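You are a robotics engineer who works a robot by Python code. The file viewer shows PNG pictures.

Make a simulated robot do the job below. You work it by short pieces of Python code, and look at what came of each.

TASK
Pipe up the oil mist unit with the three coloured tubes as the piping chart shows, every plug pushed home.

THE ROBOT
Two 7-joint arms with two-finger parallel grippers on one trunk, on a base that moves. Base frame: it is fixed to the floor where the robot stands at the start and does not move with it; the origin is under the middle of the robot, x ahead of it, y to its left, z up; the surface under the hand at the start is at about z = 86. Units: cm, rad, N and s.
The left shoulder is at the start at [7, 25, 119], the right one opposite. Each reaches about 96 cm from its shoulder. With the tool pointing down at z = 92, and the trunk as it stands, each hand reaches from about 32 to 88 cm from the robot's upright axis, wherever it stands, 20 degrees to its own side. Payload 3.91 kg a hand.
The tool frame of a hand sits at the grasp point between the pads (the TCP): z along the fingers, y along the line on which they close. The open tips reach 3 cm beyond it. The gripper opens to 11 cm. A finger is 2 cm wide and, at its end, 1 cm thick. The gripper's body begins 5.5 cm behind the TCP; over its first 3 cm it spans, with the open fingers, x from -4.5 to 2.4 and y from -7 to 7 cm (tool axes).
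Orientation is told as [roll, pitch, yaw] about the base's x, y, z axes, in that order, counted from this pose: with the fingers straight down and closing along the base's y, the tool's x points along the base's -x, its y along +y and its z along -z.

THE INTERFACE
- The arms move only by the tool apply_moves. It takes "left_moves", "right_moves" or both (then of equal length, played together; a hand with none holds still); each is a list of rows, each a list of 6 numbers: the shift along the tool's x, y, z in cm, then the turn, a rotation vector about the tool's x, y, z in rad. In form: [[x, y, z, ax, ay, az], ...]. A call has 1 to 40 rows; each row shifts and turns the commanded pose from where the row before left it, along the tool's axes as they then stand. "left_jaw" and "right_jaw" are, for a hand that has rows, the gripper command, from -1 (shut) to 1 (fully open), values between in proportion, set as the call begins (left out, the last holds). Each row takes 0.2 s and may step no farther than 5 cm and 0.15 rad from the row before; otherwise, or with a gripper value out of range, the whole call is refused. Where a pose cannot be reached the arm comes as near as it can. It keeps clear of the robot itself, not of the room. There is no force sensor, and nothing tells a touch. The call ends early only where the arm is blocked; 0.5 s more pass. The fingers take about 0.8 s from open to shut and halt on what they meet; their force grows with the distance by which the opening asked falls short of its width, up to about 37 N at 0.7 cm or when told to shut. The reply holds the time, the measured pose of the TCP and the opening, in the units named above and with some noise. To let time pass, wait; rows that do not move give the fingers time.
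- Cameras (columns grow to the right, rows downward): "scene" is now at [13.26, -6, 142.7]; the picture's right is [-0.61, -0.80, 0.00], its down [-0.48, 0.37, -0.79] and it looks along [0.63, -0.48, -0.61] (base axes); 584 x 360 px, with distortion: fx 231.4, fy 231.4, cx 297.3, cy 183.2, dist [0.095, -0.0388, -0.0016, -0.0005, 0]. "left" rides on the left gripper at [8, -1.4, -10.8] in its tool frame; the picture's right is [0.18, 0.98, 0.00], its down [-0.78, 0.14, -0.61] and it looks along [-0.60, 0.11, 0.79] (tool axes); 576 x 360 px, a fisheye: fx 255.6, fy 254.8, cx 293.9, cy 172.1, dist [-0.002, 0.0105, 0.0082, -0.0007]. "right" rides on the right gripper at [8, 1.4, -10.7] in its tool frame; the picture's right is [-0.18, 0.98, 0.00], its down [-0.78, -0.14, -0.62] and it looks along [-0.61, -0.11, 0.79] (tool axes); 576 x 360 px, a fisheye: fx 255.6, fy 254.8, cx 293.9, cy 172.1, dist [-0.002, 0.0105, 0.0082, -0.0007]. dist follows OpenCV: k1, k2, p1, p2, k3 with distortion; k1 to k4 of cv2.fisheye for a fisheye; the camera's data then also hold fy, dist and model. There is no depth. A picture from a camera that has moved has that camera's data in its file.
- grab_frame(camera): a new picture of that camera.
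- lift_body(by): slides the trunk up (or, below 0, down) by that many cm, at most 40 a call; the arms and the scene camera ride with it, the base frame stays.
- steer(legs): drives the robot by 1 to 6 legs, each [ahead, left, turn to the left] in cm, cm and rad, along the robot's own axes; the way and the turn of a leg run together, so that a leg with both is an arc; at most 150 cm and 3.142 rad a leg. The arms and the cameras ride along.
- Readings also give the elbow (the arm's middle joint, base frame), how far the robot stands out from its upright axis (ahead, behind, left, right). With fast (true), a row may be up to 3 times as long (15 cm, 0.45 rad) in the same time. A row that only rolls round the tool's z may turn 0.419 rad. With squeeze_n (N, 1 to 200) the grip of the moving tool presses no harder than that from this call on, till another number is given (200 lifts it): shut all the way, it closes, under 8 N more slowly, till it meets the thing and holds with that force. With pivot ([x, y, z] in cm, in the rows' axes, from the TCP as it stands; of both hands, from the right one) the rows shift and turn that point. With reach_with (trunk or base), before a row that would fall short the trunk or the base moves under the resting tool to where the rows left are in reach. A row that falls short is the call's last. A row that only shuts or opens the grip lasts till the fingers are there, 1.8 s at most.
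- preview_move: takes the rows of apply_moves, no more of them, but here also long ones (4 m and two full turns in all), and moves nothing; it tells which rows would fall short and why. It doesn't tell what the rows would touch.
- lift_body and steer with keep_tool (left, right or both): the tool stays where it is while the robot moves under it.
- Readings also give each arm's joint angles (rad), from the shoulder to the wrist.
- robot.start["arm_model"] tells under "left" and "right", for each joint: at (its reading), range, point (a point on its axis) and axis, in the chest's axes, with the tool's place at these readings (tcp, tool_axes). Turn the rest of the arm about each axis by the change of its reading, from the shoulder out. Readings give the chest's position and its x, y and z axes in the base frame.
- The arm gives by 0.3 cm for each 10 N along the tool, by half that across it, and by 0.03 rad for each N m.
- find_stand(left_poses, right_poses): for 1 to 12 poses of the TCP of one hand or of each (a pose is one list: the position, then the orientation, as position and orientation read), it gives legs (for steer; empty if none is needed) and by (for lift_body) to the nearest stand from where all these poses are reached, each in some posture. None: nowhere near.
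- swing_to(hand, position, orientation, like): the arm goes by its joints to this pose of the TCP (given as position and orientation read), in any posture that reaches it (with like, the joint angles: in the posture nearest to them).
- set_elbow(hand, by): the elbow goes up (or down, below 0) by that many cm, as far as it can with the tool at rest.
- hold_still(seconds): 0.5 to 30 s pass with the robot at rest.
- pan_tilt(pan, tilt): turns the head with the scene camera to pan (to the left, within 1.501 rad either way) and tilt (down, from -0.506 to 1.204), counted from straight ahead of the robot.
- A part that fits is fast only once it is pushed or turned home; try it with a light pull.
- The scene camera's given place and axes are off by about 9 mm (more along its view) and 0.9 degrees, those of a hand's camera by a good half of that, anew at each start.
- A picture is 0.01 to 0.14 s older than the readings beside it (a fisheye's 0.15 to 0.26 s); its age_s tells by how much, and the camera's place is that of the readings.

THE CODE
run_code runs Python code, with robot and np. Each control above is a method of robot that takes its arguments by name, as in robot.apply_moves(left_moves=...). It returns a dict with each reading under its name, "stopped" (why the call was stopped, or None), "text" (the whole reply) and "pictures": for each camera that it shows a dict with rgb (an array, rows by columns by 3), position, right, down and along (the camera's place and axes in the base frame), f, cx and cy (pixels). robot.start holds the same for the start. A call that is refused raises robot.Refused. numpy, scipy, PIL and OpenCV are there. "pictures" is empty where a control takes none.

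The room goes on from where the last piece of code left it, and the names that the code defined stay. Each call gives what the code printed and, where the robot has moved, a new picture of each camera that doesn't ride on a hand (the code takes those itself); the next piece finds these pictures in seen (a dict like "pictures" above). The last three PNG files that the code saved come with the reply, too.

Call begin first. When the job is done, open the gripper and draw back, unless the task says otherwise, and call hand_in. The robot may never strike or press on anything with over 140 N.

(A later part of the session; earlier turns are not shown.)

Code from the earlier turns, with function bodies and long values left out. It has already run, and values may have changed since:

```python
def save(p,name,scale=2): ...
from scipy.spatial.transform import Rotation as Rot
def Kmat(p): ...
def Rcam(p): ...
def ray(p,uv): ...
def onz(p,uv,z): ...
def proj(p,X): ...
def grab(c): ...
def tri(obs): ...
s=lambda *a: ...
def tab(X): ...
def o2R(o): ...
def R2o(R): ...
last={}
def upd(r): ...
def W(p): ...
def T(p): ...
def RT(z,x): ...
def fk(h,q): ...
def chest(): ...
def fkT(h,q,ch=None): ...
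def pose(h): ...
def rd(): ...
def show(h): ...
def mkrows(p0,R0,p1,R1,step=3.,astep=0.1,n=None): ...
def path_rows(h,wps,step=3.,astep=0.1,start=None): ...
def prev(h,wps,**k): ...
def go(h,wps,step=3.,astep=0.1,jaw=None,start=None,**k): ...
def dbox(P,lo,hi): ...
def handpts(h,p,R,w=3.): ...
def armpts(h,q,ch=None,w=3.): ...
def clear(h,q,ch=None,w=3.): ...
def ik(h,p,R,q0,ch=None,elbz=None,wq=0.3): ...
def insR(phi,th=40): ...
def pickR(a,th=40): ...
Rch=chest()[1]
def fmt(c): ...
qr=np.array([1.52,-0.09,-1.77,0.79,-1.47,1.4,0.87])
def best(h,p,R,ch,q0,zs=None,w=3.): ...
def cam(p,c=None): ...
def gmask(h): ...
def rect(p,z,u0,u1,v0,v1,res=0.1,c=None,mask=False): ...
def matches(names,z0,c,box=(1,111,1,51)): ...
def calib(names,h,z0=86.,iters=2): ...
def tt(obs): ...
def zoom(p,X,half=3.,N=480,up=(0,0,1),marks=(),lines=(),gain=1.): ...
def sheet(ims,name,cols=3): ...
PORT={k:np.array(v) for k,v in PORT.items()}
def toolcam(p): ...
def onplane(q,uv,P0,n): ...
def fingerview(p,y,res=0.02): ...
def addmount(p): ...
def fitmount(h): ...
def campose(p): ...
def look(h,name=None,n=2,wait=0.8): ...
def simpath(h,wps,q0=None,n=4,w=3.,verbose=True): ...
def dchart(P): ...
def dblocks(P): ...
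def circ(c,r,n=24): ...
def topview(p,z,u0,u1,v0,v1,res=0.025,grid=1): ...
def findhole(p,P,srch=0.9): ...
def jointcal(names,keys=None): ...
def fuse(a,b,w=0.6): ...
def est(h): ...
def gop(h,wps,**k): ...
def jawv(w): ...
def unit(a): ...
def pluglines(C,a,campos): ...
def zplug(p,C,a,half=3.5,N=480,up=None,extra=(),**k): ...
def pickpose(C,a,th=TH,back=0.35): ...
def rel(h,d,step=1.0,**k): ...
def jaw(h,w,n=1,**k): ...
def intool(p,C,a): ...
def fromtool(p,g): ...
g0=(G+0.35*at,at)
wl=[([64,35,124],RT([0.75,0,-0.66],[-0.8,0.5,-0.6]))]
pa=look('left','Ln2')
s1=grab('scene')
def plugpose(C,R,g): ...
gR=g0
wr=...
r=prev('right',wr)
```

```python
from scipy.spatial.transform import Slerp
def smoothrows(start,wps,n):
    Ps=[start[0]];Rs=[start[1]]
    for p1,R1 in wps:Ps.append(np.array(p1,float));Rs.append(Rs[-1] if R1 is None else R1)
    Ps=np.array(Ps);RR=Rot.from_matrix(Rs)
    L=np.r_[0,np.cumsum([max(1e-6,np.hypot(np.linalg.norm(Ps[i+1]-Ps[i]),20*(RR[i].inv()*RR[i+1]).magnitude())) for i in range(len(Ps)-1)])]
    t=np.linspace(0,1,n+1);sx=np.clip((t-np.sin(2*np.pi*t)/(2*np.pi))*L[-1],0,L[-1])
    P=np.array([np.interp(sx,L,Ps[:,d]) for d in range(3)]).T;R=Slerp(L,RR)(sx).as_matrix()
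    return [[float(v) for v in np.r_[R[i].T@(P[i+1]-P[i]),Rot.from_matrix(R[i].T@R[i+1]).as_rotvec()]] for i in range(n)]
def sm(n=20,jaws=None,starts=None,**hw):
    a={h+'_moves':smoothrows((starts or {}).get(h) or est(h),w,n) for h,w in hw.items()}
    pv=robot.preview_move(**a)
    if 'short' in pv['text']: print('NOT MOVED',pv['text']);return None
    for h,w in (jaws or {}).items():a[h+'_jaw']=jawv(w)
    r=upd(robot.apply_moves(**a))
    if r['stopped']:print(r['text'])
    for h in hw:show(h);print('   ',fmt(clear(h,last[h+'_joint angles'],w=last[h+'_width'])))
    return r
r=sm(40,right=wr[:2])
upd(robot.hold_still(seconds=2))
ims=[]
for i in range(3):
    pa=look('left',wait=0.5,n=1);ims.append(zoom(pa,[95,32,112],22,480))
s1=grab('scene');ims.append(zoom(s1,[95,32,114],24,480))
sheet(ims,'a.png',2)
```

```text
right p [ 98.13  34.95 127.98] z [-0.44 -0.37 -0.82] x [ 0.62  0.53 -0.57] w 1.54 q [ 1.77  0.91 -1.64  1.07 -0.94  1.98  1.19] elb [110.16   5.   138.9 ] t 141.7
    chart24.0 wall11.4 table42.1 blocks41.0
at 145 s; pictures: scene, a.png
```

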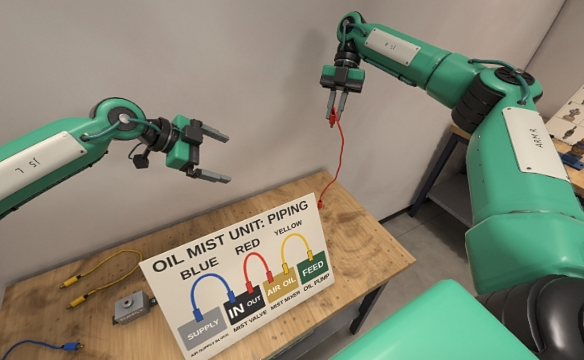

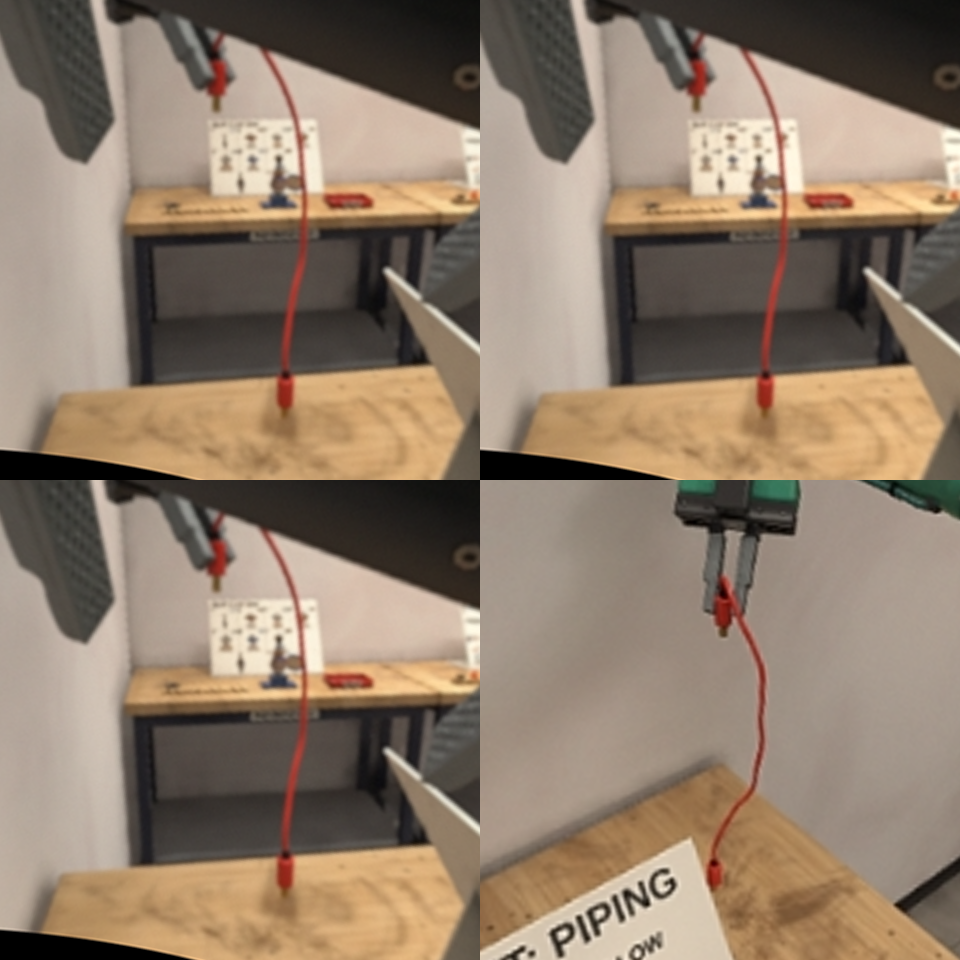

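```python
X,e=tri([ims[2].back(285,392),ims[3].back(235,393)]);print(X,e)
pr=look('right',wait=0);Ch,ah=fromtool(pr,gR);print(Ch,ah,X-Ch)
off=X-Ch
wl=[([40,34,124],RT([0.3,0,-0.9],[-0.6,0.8,0])),([22,36,108],insR(-50,40))]
simpath('left',wl,w=11);r=prev('left',wl)
```

```text
[91.34 28.07 97.84] [0.21 0.21]
[ 96.73  33.91 126.04] [-0.  0. -1.] [ -5.39  -5.83 -28.2 ]
 sim [ 40.  34. 124.] [ 1.68  0.71 -1.51  1.64 -1.29  1.43  1.56] chart14.2 wall15.4 table36.2 blocks31.6 -err-0.0
 sim [ 22.  36. 108.] [ 1.39  0.78 -1.56  1.09 -0.99  1.69  1.17] chart24.2 wall9.0 table21.7 blocks20.0 -err-0.0
 worst chart10.9 wall9.0 table21.7 blocks20.0 -err-0.0
7 every row is in reach
at 145 s; pictures: scene
```

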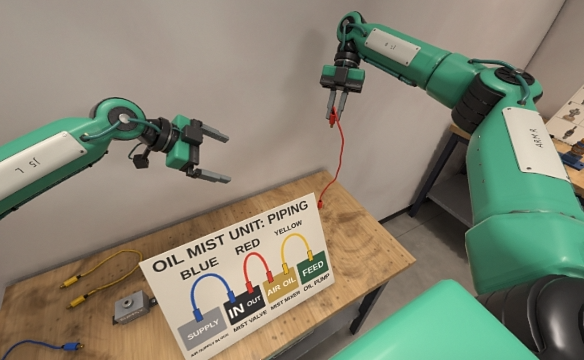

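```python
r=sm(22,left=wl,jaws={'left':5})
upd(robot.pan_tilt(pan=0.1,tilt=0.8))
wr=[([92,37,128.5],insR(60,35)),([46,37,128.5],insR(60,35))]
simpath('right',wr)
r=sm(40,right=wr)
upd(robot.hold_still(seconds=2))
pa=look('left','Lp0');s1=grab('scene');pr=look('right','Rp0',wait=0)
save(pa,'a.png',2);save(s1,'b.png',2)
```

```text
left p [ 22.14  35.94 107.94] z [ 0.49 -0.42 -0.77] x [-0.58  0.5  -0.64] w 4.99 q [ 1.37  0.79 -1.52  1.12 -1.01  1.69  1.19] elb [  2.88   8.07 128.17] t 150.9
    chart23.7 wall9.4 table21.8 blocks19.4
 sim [ 92.   37.  128.5] [ 1.76  0.86 -1.63  1.11 -0.89  1.83  1.43] chart21.9 wall10.4 table42.2 blocks39.3 -err-0.0
 sim [ 46.   37.  128.5] [ 1.75  0.14 -1.61  1.05 -0.84  1.42  1.94] chart19.9 wall10.4 table42.2 blocks37.6 -err-0.0
 worst chart19.9 wall10.4 table42.0 blocks37.6 -err-0.0
right p [ 46.02  37.06 128.43] z [-0.5  -0.29 -0.82] x [ 0.71  0.4  -0.57] w 1.54 q [ 1.76  0.15 -1.61  1.08 -0.84  1.41  1.96] elb [ 83.6   18.19 141.26] t 161.3
    chart20.2 wall10.8 table42.5 blocks37.9
at 164 s; pictures: scene, a.png, b.png
```

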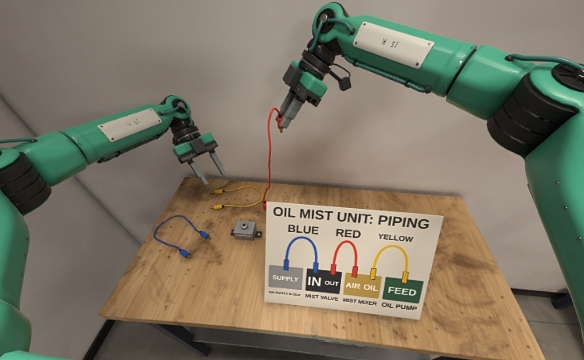

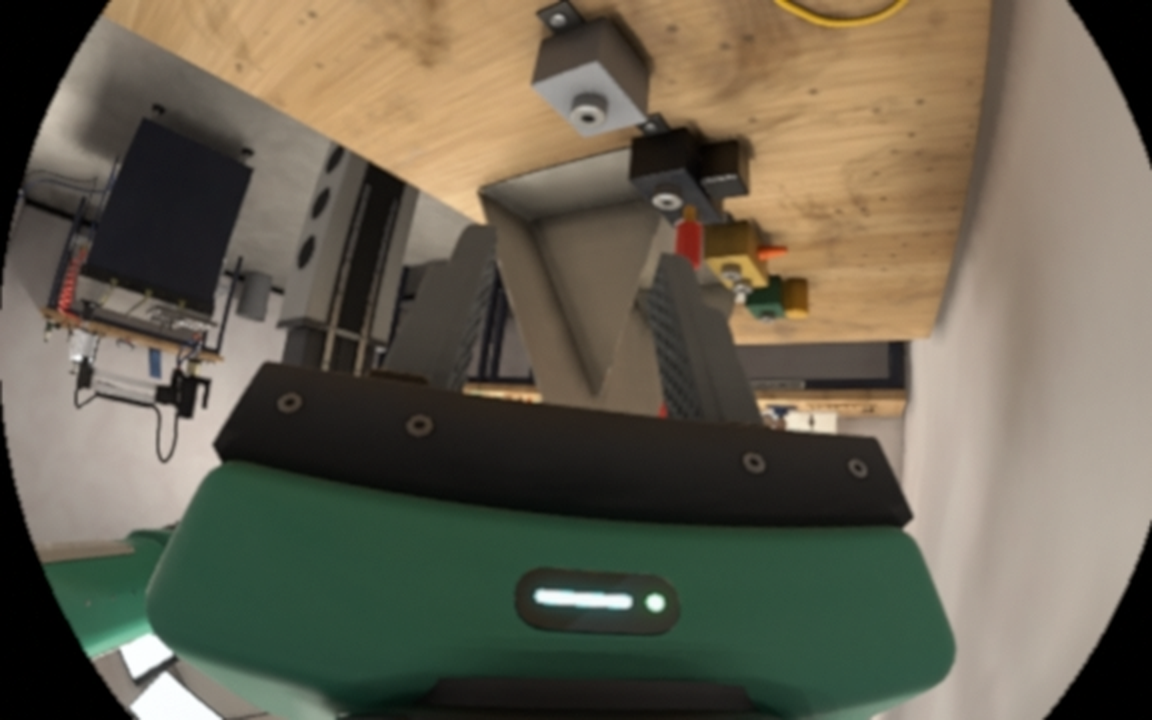

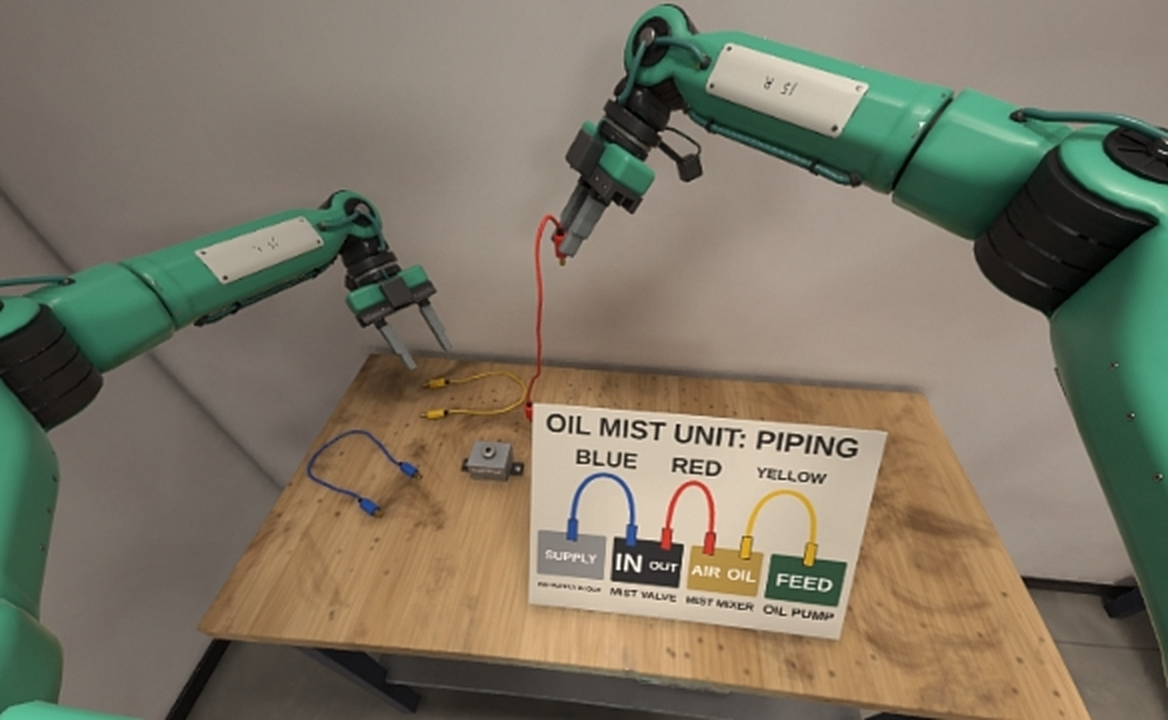

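```python
X,e=tri([(cam(pa),(689/2,244/2)),(cam(s1,np.zeros(6)),(530/2,411/2))]);print(X,e)
DN=np.array([0,0,-1.])
def gdef(th,x0=0.0,z0=2.1,fw=0.5):
    at=np.array([np.sin(np.radians(th)),0,np.cos(np.radians(th))]);return (np.array([x0,0,z0])+fw*at,at)
gL=(np.array([-0.15,0,2.45]),g0[1].copy())
RL=insR(-35,35);bL=unit([RL[0,0],RL[1,0],0]);yL=RL[:,1]
pg=plugpose(X,RL,gL)
w1=(pg+bL*5+yL*4+[0,0,1],RL);w2=(pg+bL*5-yL*4+[0,0,1],RL)
simpath('left',[w1,w2],w=7)
sm(14,left=[w1],jaws={'left':7});p1=look('left','Lp1')
sm(8,left=[w2]);p2=look('left','Lp2')
sheet([zplug(q,X,DN,4,600) for q in(p1,p2)],'a.png')
```

```text
[39.12 31.98 97.6 ] [0.22 0.22]
 sim [ 38.66  39.62 100.53] [ 1.34  0.37 -1.62  0.86 -1.11  1.63  1.06] chart16.3 wall4.3 table14.2 blocks11.5 -err-0.0
 sim [ 32.1   35.03 100.53] [ 1.33  0.59 -1.62  1.12 -1.12  1.59  1.09] chart16.4 wall8.8 table14.2 blocks9.9 -err-0.0
 worst chart16.3 wall4.3 table14.2 blocks9.9 -err-0.0
left p [ 38.61  39.74 100.62] z [ 0.33 -0.47 -0.82] x [-0.47  0.67 -0.57] w 6.98 q [ 1.34  0.39 -1.6   0.89 -1.12  1.63  1.08] elb [ 16.36  15.94 125.14] t 167.4
    chart16.0 wall4.6 table14.4 blocks11.6
left p [ 32.06  35.07 100.5 ] z [ 0.33 -0.47 -0.82] x [-0.47  0.67 -0.57] w 6.98 q [ 1.32  0.61 -1.6   1.16 -1.13  1.58  1.11] elb [  8.5   12.06 125.02] t 170.7
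    chart16.1 wall9.2 table14.4 blocks10.0
at 172 s; pictures: scene, a.png
```

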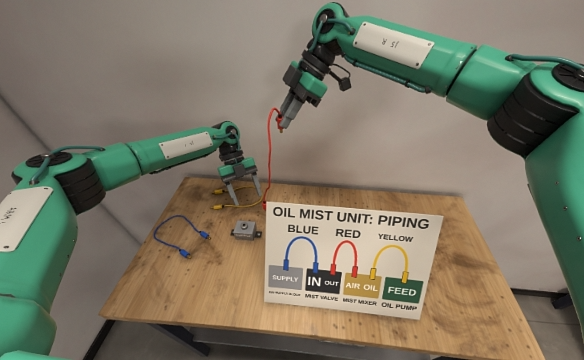

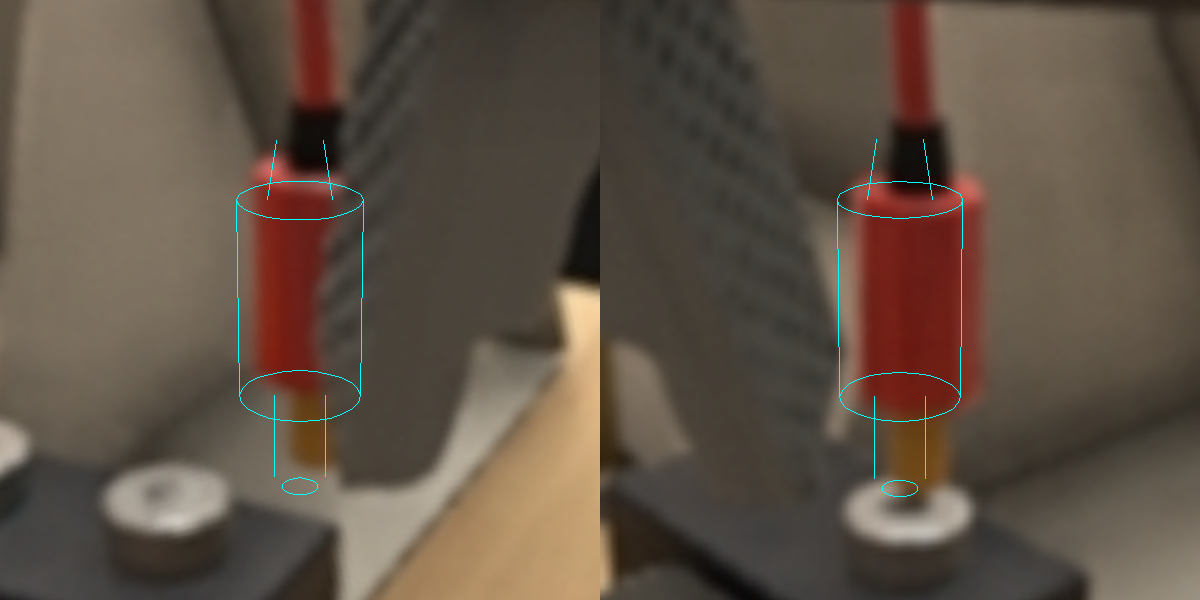

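```python
i1=zplug(p1,X,DN,4,600);i2=zplug(p2,X,DN,4,600)
X,e=tri([i1.back(317,272),i2.back(321,291)]);print(X,e)
pg=plugpose(X,RL,gL)
sm(8,left=[(pg+bL*4,RL)],jaws={'left':4.5});p1=look('left','Lp3')
sm(8,left=[(pg,RL)]);p2=look('left','Lp4');pr=look('right','Rp4',wait=0)
sheet([zplug(p1,X,DN,4,480),zplug(p2,*fromtool(p2,gL),4,480),zplug(pr,*fromtool(p2,gL),6,480)],'a.png')
```

```text
[39.   31.7  97.82] [0.11 0.11]
left p [36.01 36.26 99.8 ] z [ 0.33 -0.47 -0.82] x [-0.47  0.67 -0.57] w 4.44 q [ 1.32  0.52 -1.6   1.09 -1.13  1.58  1.13] elb [ 11.95  13.86 125.08] t 173.5
    chart15.1 wall8.0 table13.8 blocks9.8
left p [38.12 32.98 99.62] z [ 0.33 -0.47 -0.82] x [-0.47  0.67 -0.57] w 4.44 q [ 1.31  0.56 -1.61  1.25 -1.15  1.52  1.23] elb [ 10.1   12.56 124.81] t 176.2
    chart11.5 wall11.3 table13.6 blocks9.0
at 177 s; pictures: scene, a.png
```

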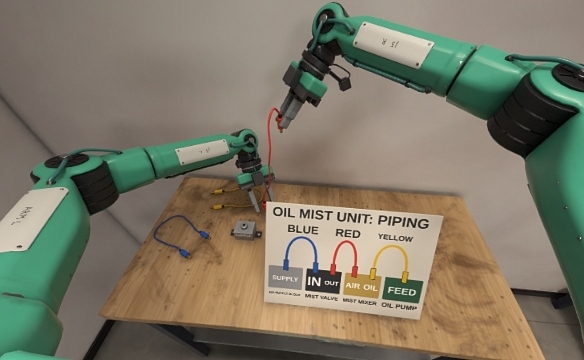

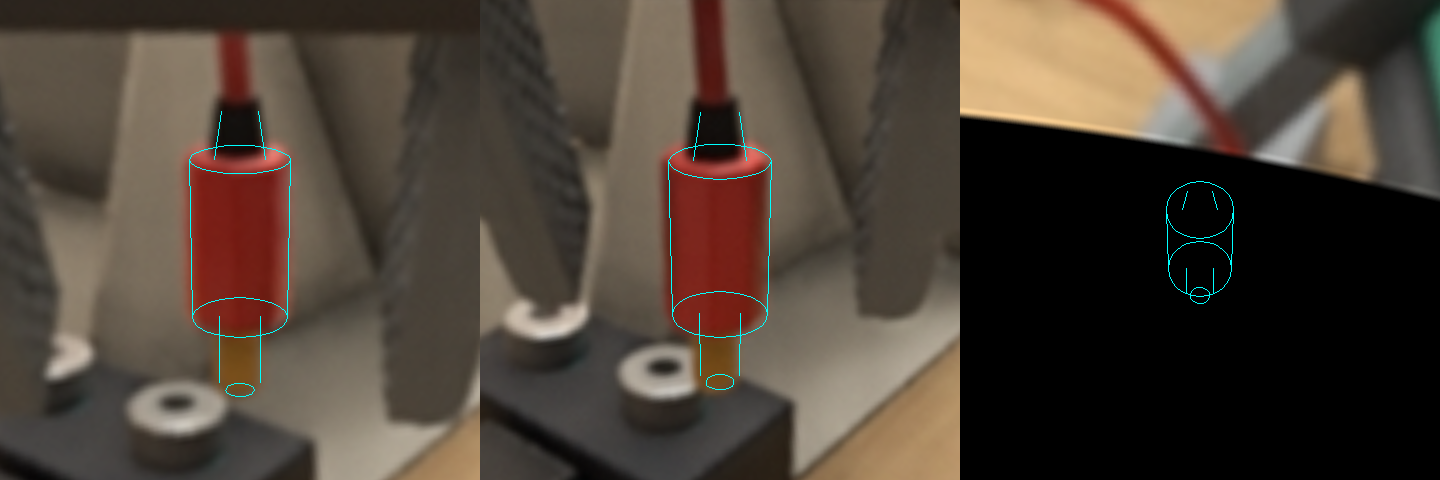

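```python
jaw('left',2.2);jaw('left',0);p2=look('left','Lp5')
RR=insR(35,35)
wr=[([54,35,119],insR(50,35)),(plugpose([58,31,101],RR,gR),RR)]
simpath('right',wr)
sheet([zplug(p2,*fromtool(p2,gL),4,600)],'a.png')
print(robot.preview_move(right_moves=smoothrows(est('right'),wr,30))['text'])
```

```text
width 2.16
width 1.54
 sim [ 54.  35. 119.] [ 1.63  0.32 -1.65  1.24 -0.89  1.41  1.72] chart11.9 wall10.8 table32.7 blocks28.4 -err-0.0
 sim [ 59.03  32.46 102.98] [ 1.43  0.35 -1.74  1.22 -1.01  1.41  1.36] chart6.1 wall11.4 table16.7 blocks12.1 -err-0.0
 worst chart6.1 wall10.7 table16.7 blocks12.1 -err-0.0
every row is in reach
at 179 s; pictures: scene, a.png
```

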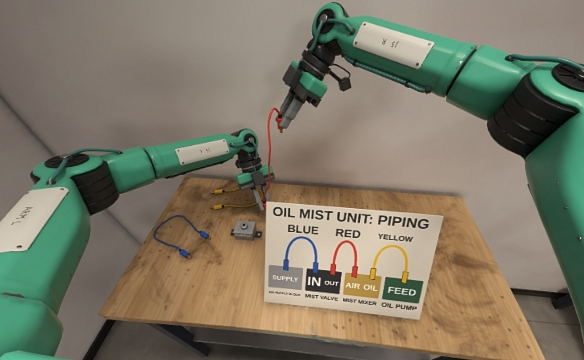

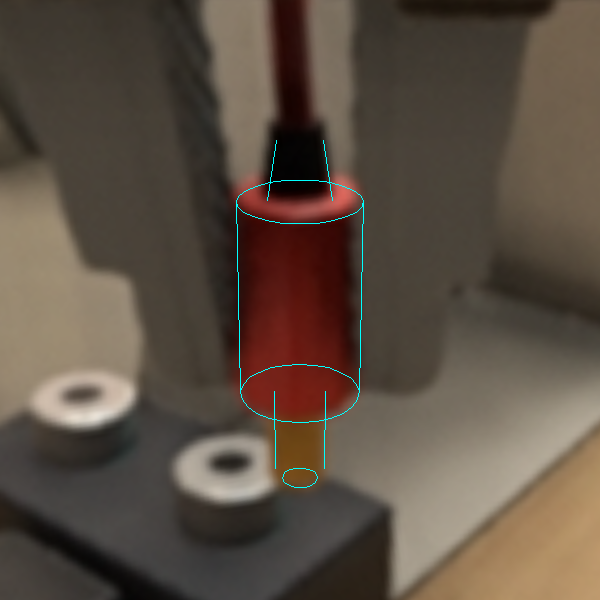

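```python
wmid=(plugpose([58,32,108],insR(40,35),gR),insR(40,35))
sm(20,right=[wr[0],wmid])
if clear('right',last['right_joint angles'])['chart']>6:
    sm(12,right=[wr[1]])
pl=look('left','Lp6');pr=look('right','Rp6',wait=0)
save(pl,'a.png',2);save(pr,'b.png',2)
sheet([zplug(pr,*fromtool(pl,gL),4,480),zplug(pl,*fromtool(pr,gR),4,480),zplug(pr,*fromtool(pr,gR),4,480)],'c.png')
```

```text
right p [ 59.18  33.31 109.99] z [-0.37 -0.44 -0.82] x [ 0.52  0.63 -0.57] w 1.54 q [ 1.52  0.4  -1.69  1.29 -0.97  1.43  1.5 ] elb [ 93.44  16.44 131.47] t 184.0
    chart7.5 wall11.5 table24.0 blocks19.4
right p [ 58.9   32.33 102.97] z [-0.33 -0.47 -0.82] x [ 0.47  0.67 -0.58] w 1.54 q [ 1.42  0.36 -1.72  1.24 -1.02  1.41  1.38] elb [ 92.31  16.76 127.81] t 186.5
    chart5.7 wall11.8 table16.9 blocks12.4
at 187 s; pictures: scene, a.png, b.png, c.png
```

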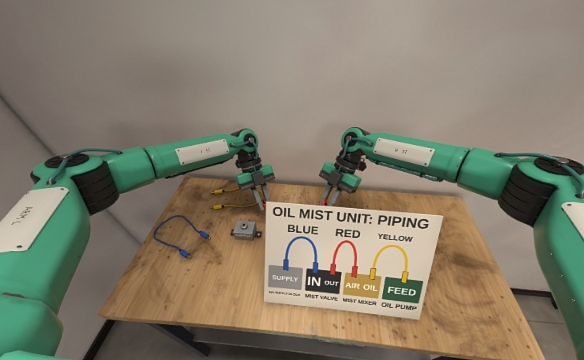

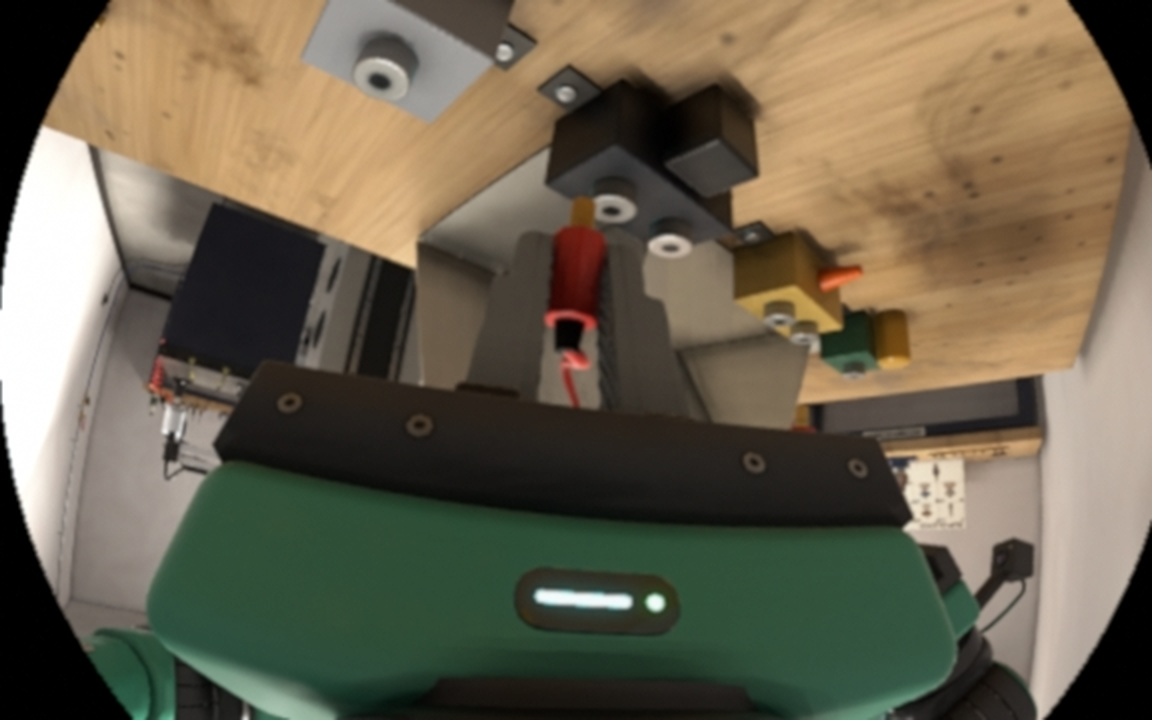

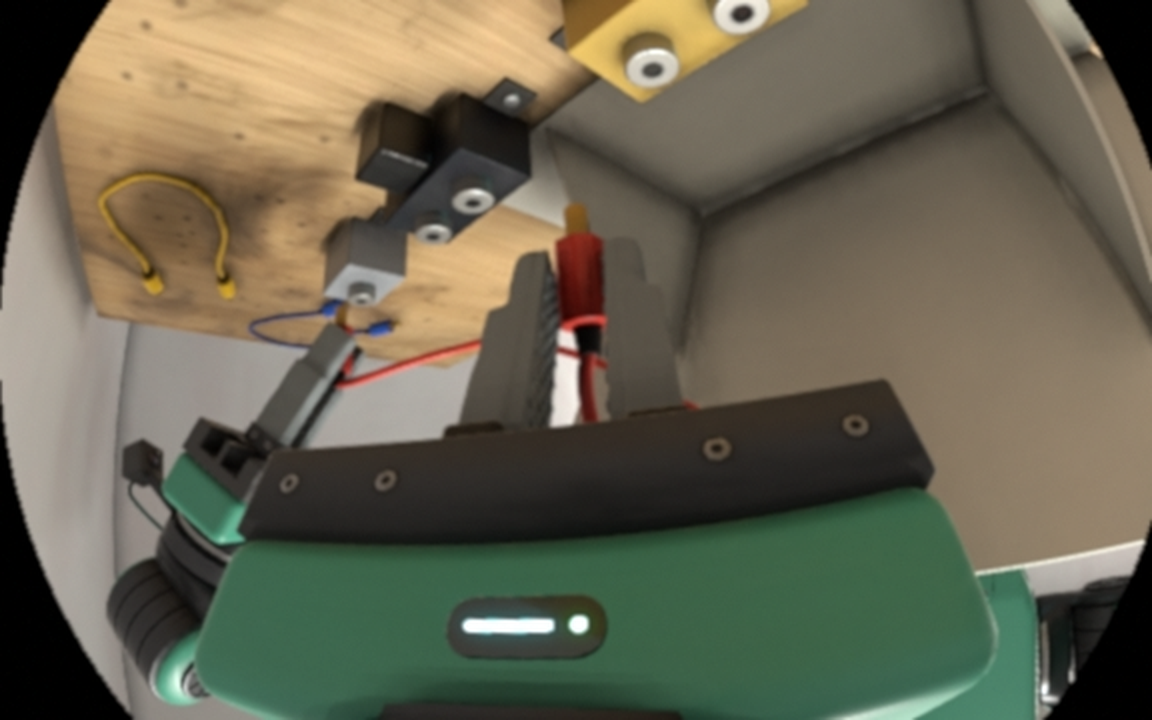

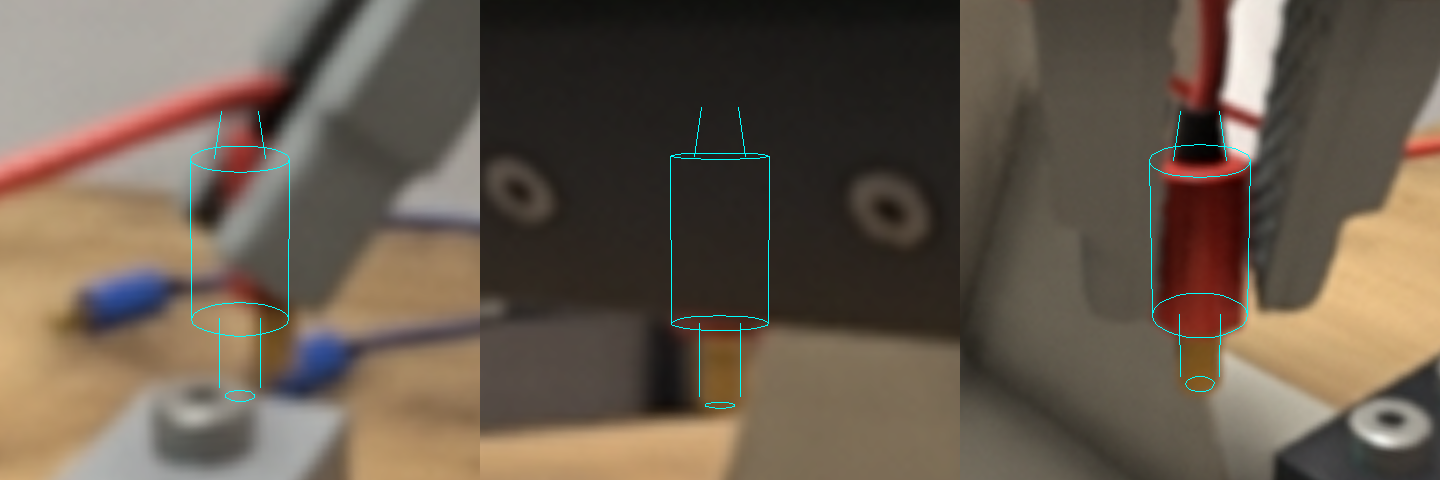

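```python
Cl,al=fromtool(pl,gL)
iA=zplug(pr,Cl,al,4,480);iB=zplug(pl,Cl,al,4,600)
tipX,e=tri([iA.back(272,384),iB.back(300,480)]);print(tipX,e,Cl+2.8*al)
gL=(intool(pl,tipX-2.75*al,al)[0],gL[1]);print(gL)
def hov(k,R,g,hgt): return (plugpose(PORT[k]+[0,0,2.8+hgt],R,g),R)
RR=insR(30,35)
wl=[hov('OUT',RL,gL,2.5),hov('OUT',RL,gL,0.8)];wr=[hov('AIR',RR,gR,3)]
simpath('left',wl);simpath('right',wr)
```

```text
[38.76 31.99 95.09] [0.08 0.08] [39.06 31.56 94.86]
(array([ 0.18, -0.  ,  2.01]), array([0.57, 0.  , 0.82]))
 sim [47.53 29.1  98.72] [ 1.28  0.45 -1.62  1.34 -1.17  1.41  1.4 ] chart5.1 wall14.8 table12.4 blocks7.8 -err-0.0
 sim [47.53 29.1  97.02] [ 1.26  0.44 -1.63  1.31 -1.18  1.4   1.38] chart5.0 wall14.8 table10.7 blocks6.1 -err-0.0
 worst chart5.0 wall12.1 table10.7 blocks6.1 -err-0.0
 sim [61.61 29.91 99.46] [ 1.38  0.4  -1.75  1.28 -1.06  1.4   1.29] chart4.4 wall13.5 table13.2 blocks8.6 -err-0.0
 worst chart4.4 wall12.2 table13.2 blocks8.6 -err-0.0
at 187 s; pictures: none, as the robot has not moved
```

```python
upd(robot.set_elbow(hand='right',by=7));show('right');print(fmt(clear('right',last['right_joint angles'])))
sm(10,right=wr);sm(16,left=wl)
def zins(p,k,tip=None,half=2.5,N=600,gain=1.3):
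    P=PORT[k];L=[circ(P,1.1),circ(P,0.42),[P,P+[0,0,3]]]
    return zoom(p,P+[0,0,0.8],half,N,lines=L,marks=[] if tip is None else [tip],gain=gain)
pl=look('left','Lp7');pr=look('right','Rp7',wait=0)
Cl,al=fromtool(pl,gL);print(Cl+2.8*al-PORT['OUT'],al)
sheet([zins(pl,'OUT',Cl+2.8*al),zins(pr,'OUT',Cl+2.8*al)],'a.png');save(pr,'b.png',2)
```

```text
right p [ 58.91  32.33 102.99] z [-0.33 -0.47 -0.82] x [ 0.47  0.67 -0.57] w 1.54 q [ 1.62  0.28 -2.12  1.23 -0.67  1.23  1.22] elb [ 89.41  18.04 135.42] t 188.6
chart5.7 wall11.8 table17.0 blocks12.4
right p [61.81 29.83 99.36] z [-0.29 -0.5  -0.82] x [ 0.41  0.71 -0.57] w 1.54 q [ 1.59  0.33 -2.14  1.29 -0.73  1.21  1.14] elb [ 91.49  17.42 133.81] t 190.8
    chart5.5 wall13.8 table13.4 blocks8.8
left p [47.35 29.13 97.17] z [ 0.32 -0.47 -0.82] x [-0.47  0.68 -0.57] w 1.53 q [ 1.25  0.45 -1.62  1.32 -1.2   1.4   1.38] elb [ 14.28  14.05 122.63] t 194.9
    chart4.9 wall15.1 table11.0 blocks6.4
[-0.16  0.07  1.01] [-0.  0. -1.]
at 196 s; pictures: scene, a.png, b.png
```

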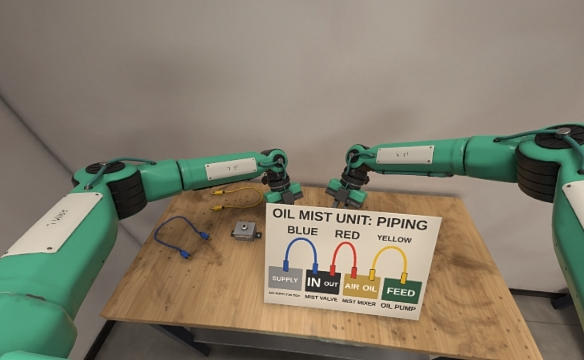

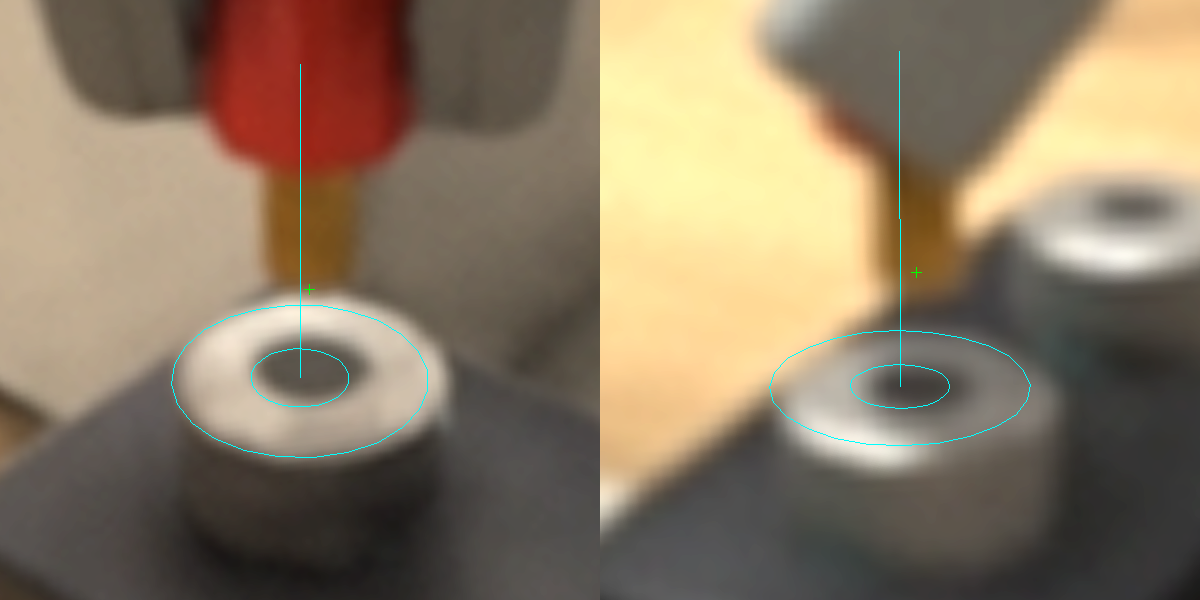

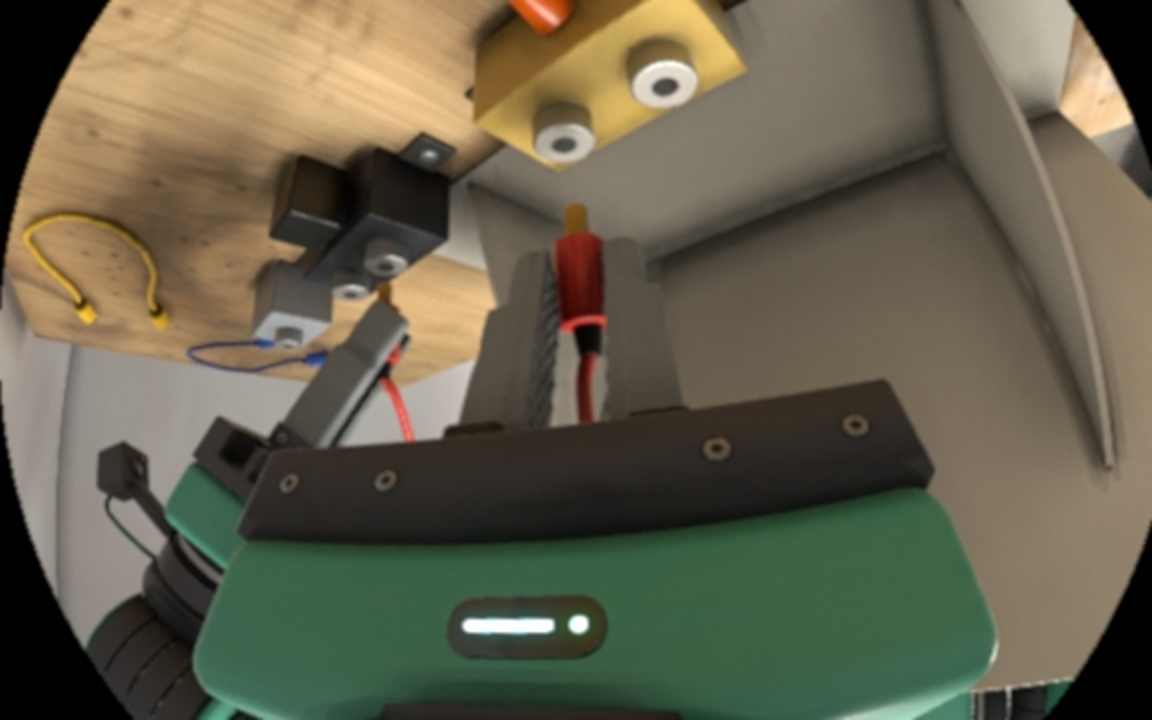

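```python
z_before=pl['pose'][0].copy()
rel('left',[0,0,-1.4],step=0.25)
pl=look('left','Lp8');pr=look('right','Rp8',wait=0);print(pl['pose'][0]-z_before)
Cl,al=fromtool(pl,gL);print(Cl+2.8*al-PORT['OUT'],al)
sheet([zins(pl,'OUT',Cl+2.8*al),zins(pr,'OUT',Cl+2.8*al)],'a.png')
```

```text
left p [47.5  29.2  95.75] z [ 0.32 -0.47 -0.82] x [-0.47  0.68 -0.57] w 1.53 q [ 1.23  0.44 -1.62  1.3  -1.2   1.39  1.36] elb [ 14.69  13.99 122.07] t 197.3
[ 0.17 -0.12 -1.52]
[ 0.01 -0.05 -0.51] [-0.  0. -1.]
at 198 s; pictures: scene, a.png
```

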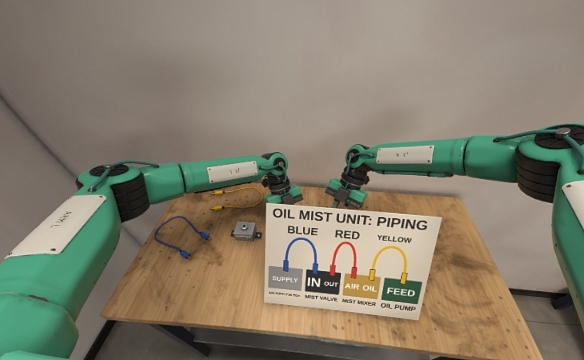

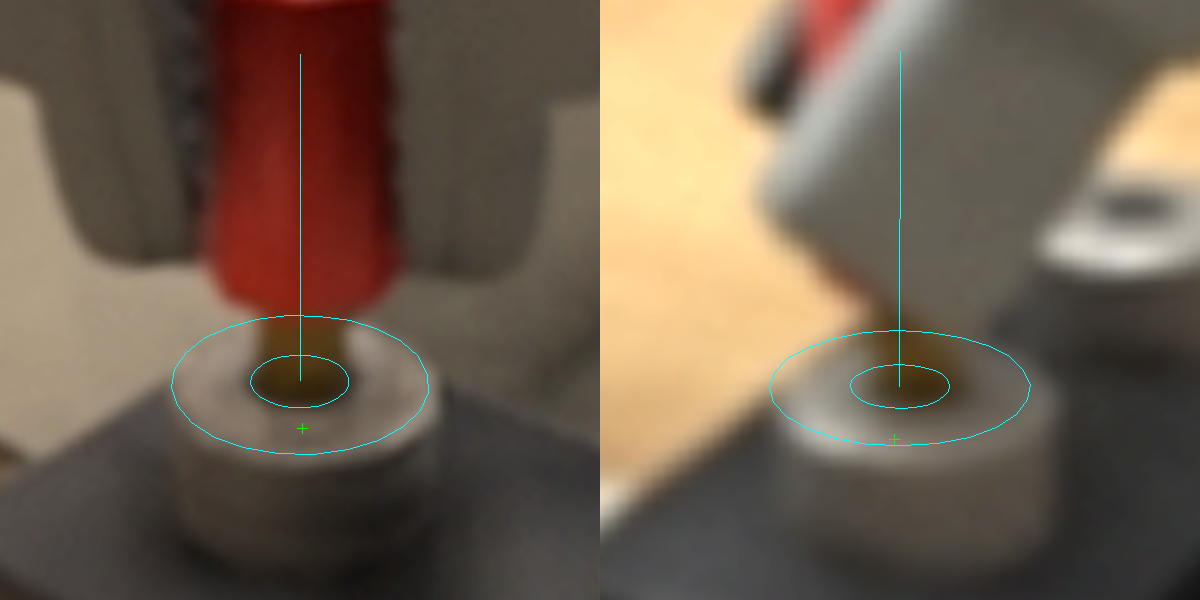

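```python
ims=[];ims2=[]
for d in(0.6,0.35,0.35):
    r=rel('left',[0,0,-d],step=0.2)
    pl=look('left');pr=look('right',wait=0);Cl,al=fromtool(pl,gL);print(Cl+2.8*al-PORT['OUT'],al)
    ims.append(zoom(pl,PORT['OUT']+[0,0,1.2],3,480,gain=1.5));ims2.append(zoom(pr,PORT['OUT']+[0,0,1.2],3,480,gain=1.3))
    if r['stopped']:break
sheet(ims+ims2,'a.png')
```

```text
left p [47.35 29.11 95.36] z [ 0.32 -0.47 -0.82] x [-0.47  0.68 -0.57] w 1.53 q [ 1.23  0.43 -1.63  1.29 -1.21  1.38  1.35] elb [ 14.67  13.86 121.83] t 198.9
[ 0.01 -0.05 -0.91] [-0.  0. -1.]
left p [47.5  29.11 95.13] z [ 0.33 -0.47 -0.82] x [-0.47  0.68 -0.57] w 1.53 q [ 1.23  0.43 -1.63  1.29 -1.21  1.38  1.35] elb [ 15.01  13.62 121.73] t 200.2
[ 0.01 -0.1  -0.99] [ 0.  0. -1.]
left p [47.52 29.08 94.75] z [ 0.32 -0.47 -0.82] x [-0.47  0.68 -0.57] w 1.53 q [ 1.22  0.43 -1.63  1.28 -1.21  1.38  1.35] elb [ 15.1   14.11 121.17] t 201.8
[-0.03 -0.04 -1.45] [-0.  0. -1.]
at 203 s; pictures: scene, a.png
```

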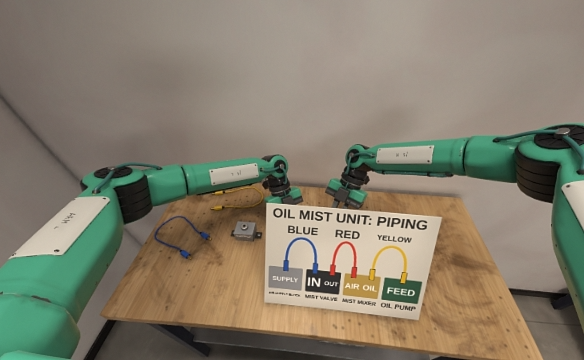

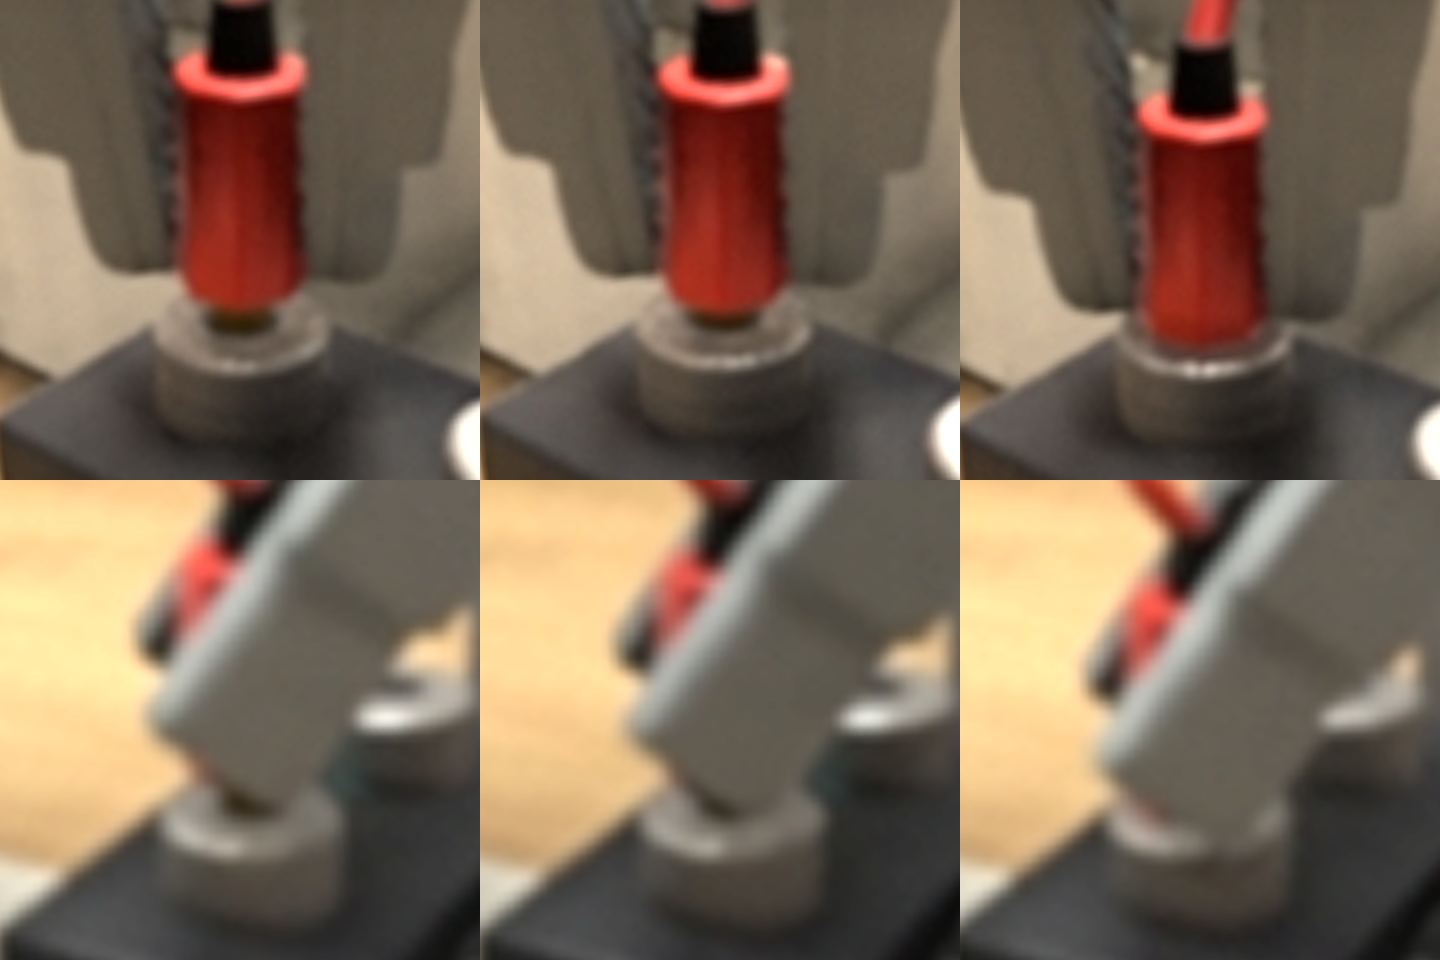

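```python
ims=[];ims2=[]
for d in(0.3,-0.65,-0.25):
    r=rel('left',[0,0,-d],step=0.2)
    pl=look('left');pr=look('right',wait=0);Cl,al=fromtool(pl,gL);print(Cl+2.8*al-PORT['OUT'],al)
    ims.append(zoom(pl,PORT['OUT']+[0,0,1.2],3,480,gain=1.5));ims2.append(zoom(pr,PORT['OUT']+[0,0,1.2],3,480,gain=1.3))
    if r['stopped']:break
rel('left',[0,0,-0.25],step=0.25)
sheet(ims+ims2,'a.png')
```

```text
left p [47.47 29.15 94.65] z [ 0.32 -0.47 -0.82] x [-0.46  0.68 -0.57] w 1.53 q [ 1.22  0.43 -1.63  1.27 -1.21  1.38  1.34] elb [ 15.32  13.69 121.69] t 203.1
[ 0.02  0.08 -1.44] [ 0. -0. -1.]
left p [47.49 29.14 94.65] z [ 0.32 -0.47 -0.82] x [-0.47  0.68 -0.57] w 1.53 q [ 1.22  0.43 -1.63  1.28 -1.21  1.38  1.35] elb [ 14.96  13.85 121.38] t 204.9
[-0.05 -0.13 -1.53] [-0.  0. -1.]
left p [47.49 29.14 94.66] z [ 0.32 -0.47 -0.82] x [-0.47  0.68 -0.57] w 1.53 q [ 1.22  0.43 -1.63  1.28 -1.21  1.38  1.35] elb [ 14.53  14.04 121.21] t 206.3
[ 0.05  0.02 -1.56] [-0.01  0.   -1.  ]
left p [47.48 29.13 94.66] z [ 0.32 -0.47 -0.82] x [-0.47  0.68 -0.57] w 1.53 q [ 1.22  0.43 -1.63  1.29 -1.22  1.38  1.35] elb [ 14.53  14.04 121.21] t 207.5
at 208 s; pictures: scene, a.png
```

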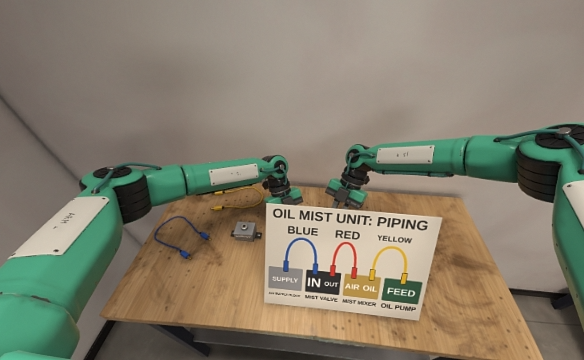

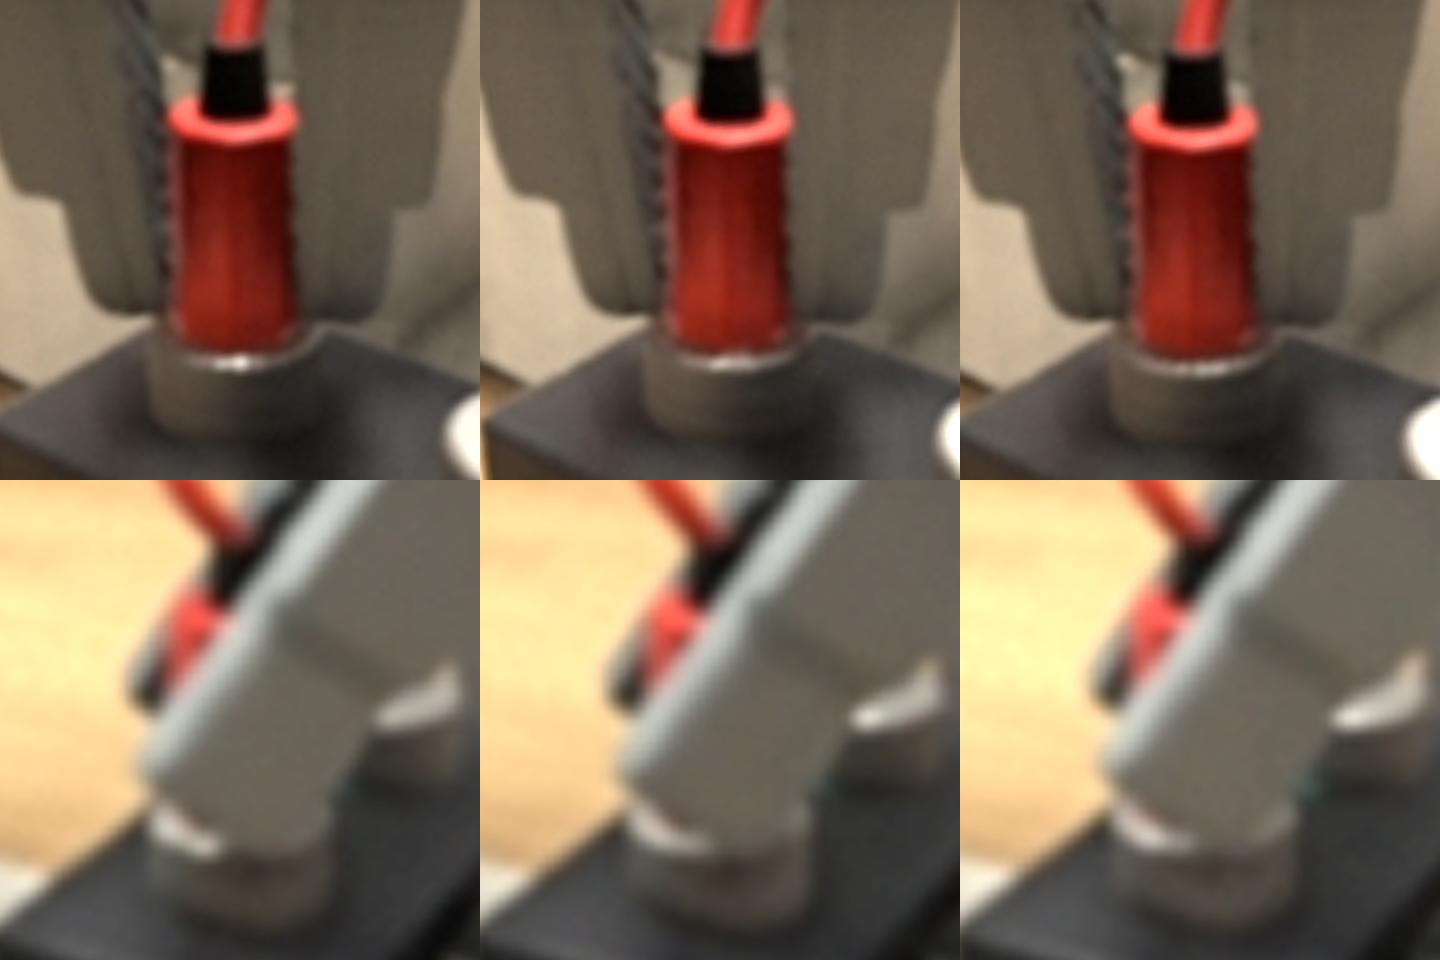

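```python
jaw('left',3.0)
sm(8,right=[hov('AIR',RR,gR,0.8)])
def both(h,k,g,N=600):
    pl=look('left');pr=look('right',wait=0);C_,a_=fromtool(pl if h=='left' else pr,g);tip=C_+2.8*a_;print('tip-port',tip-PORT[k],a_)
    ims=[zins(pl,k,tip,N=N),zins(pr,k,tip,N=N)];return pl,pr,ims
pl,pr,ims=both('right','AIR',gR)
sheet(ims+[zoom(q,PORT['OUT']+[0,0,1.2],3,600,gain=1.4) for q in(pl,pr)],'a.png',2)
```

```text
width 3.03
right p [61.48 29.81 97.16] z [-0.28 -0.5  -0.82] x [ 0.41  0.71 -0.57] w 1.54 q [ 1.55  0.31 -2.14  1.25 -0.74  1.2   1.12] elb [ 90.28  17.56 132.22] t 210.0
    chart6.5 wall13.9 table11.2 blocks6.6
tip-port [-0.2   0.1   0.86] [-0. -0. -1.]
at 211 s; pictures: scene, a.png
```

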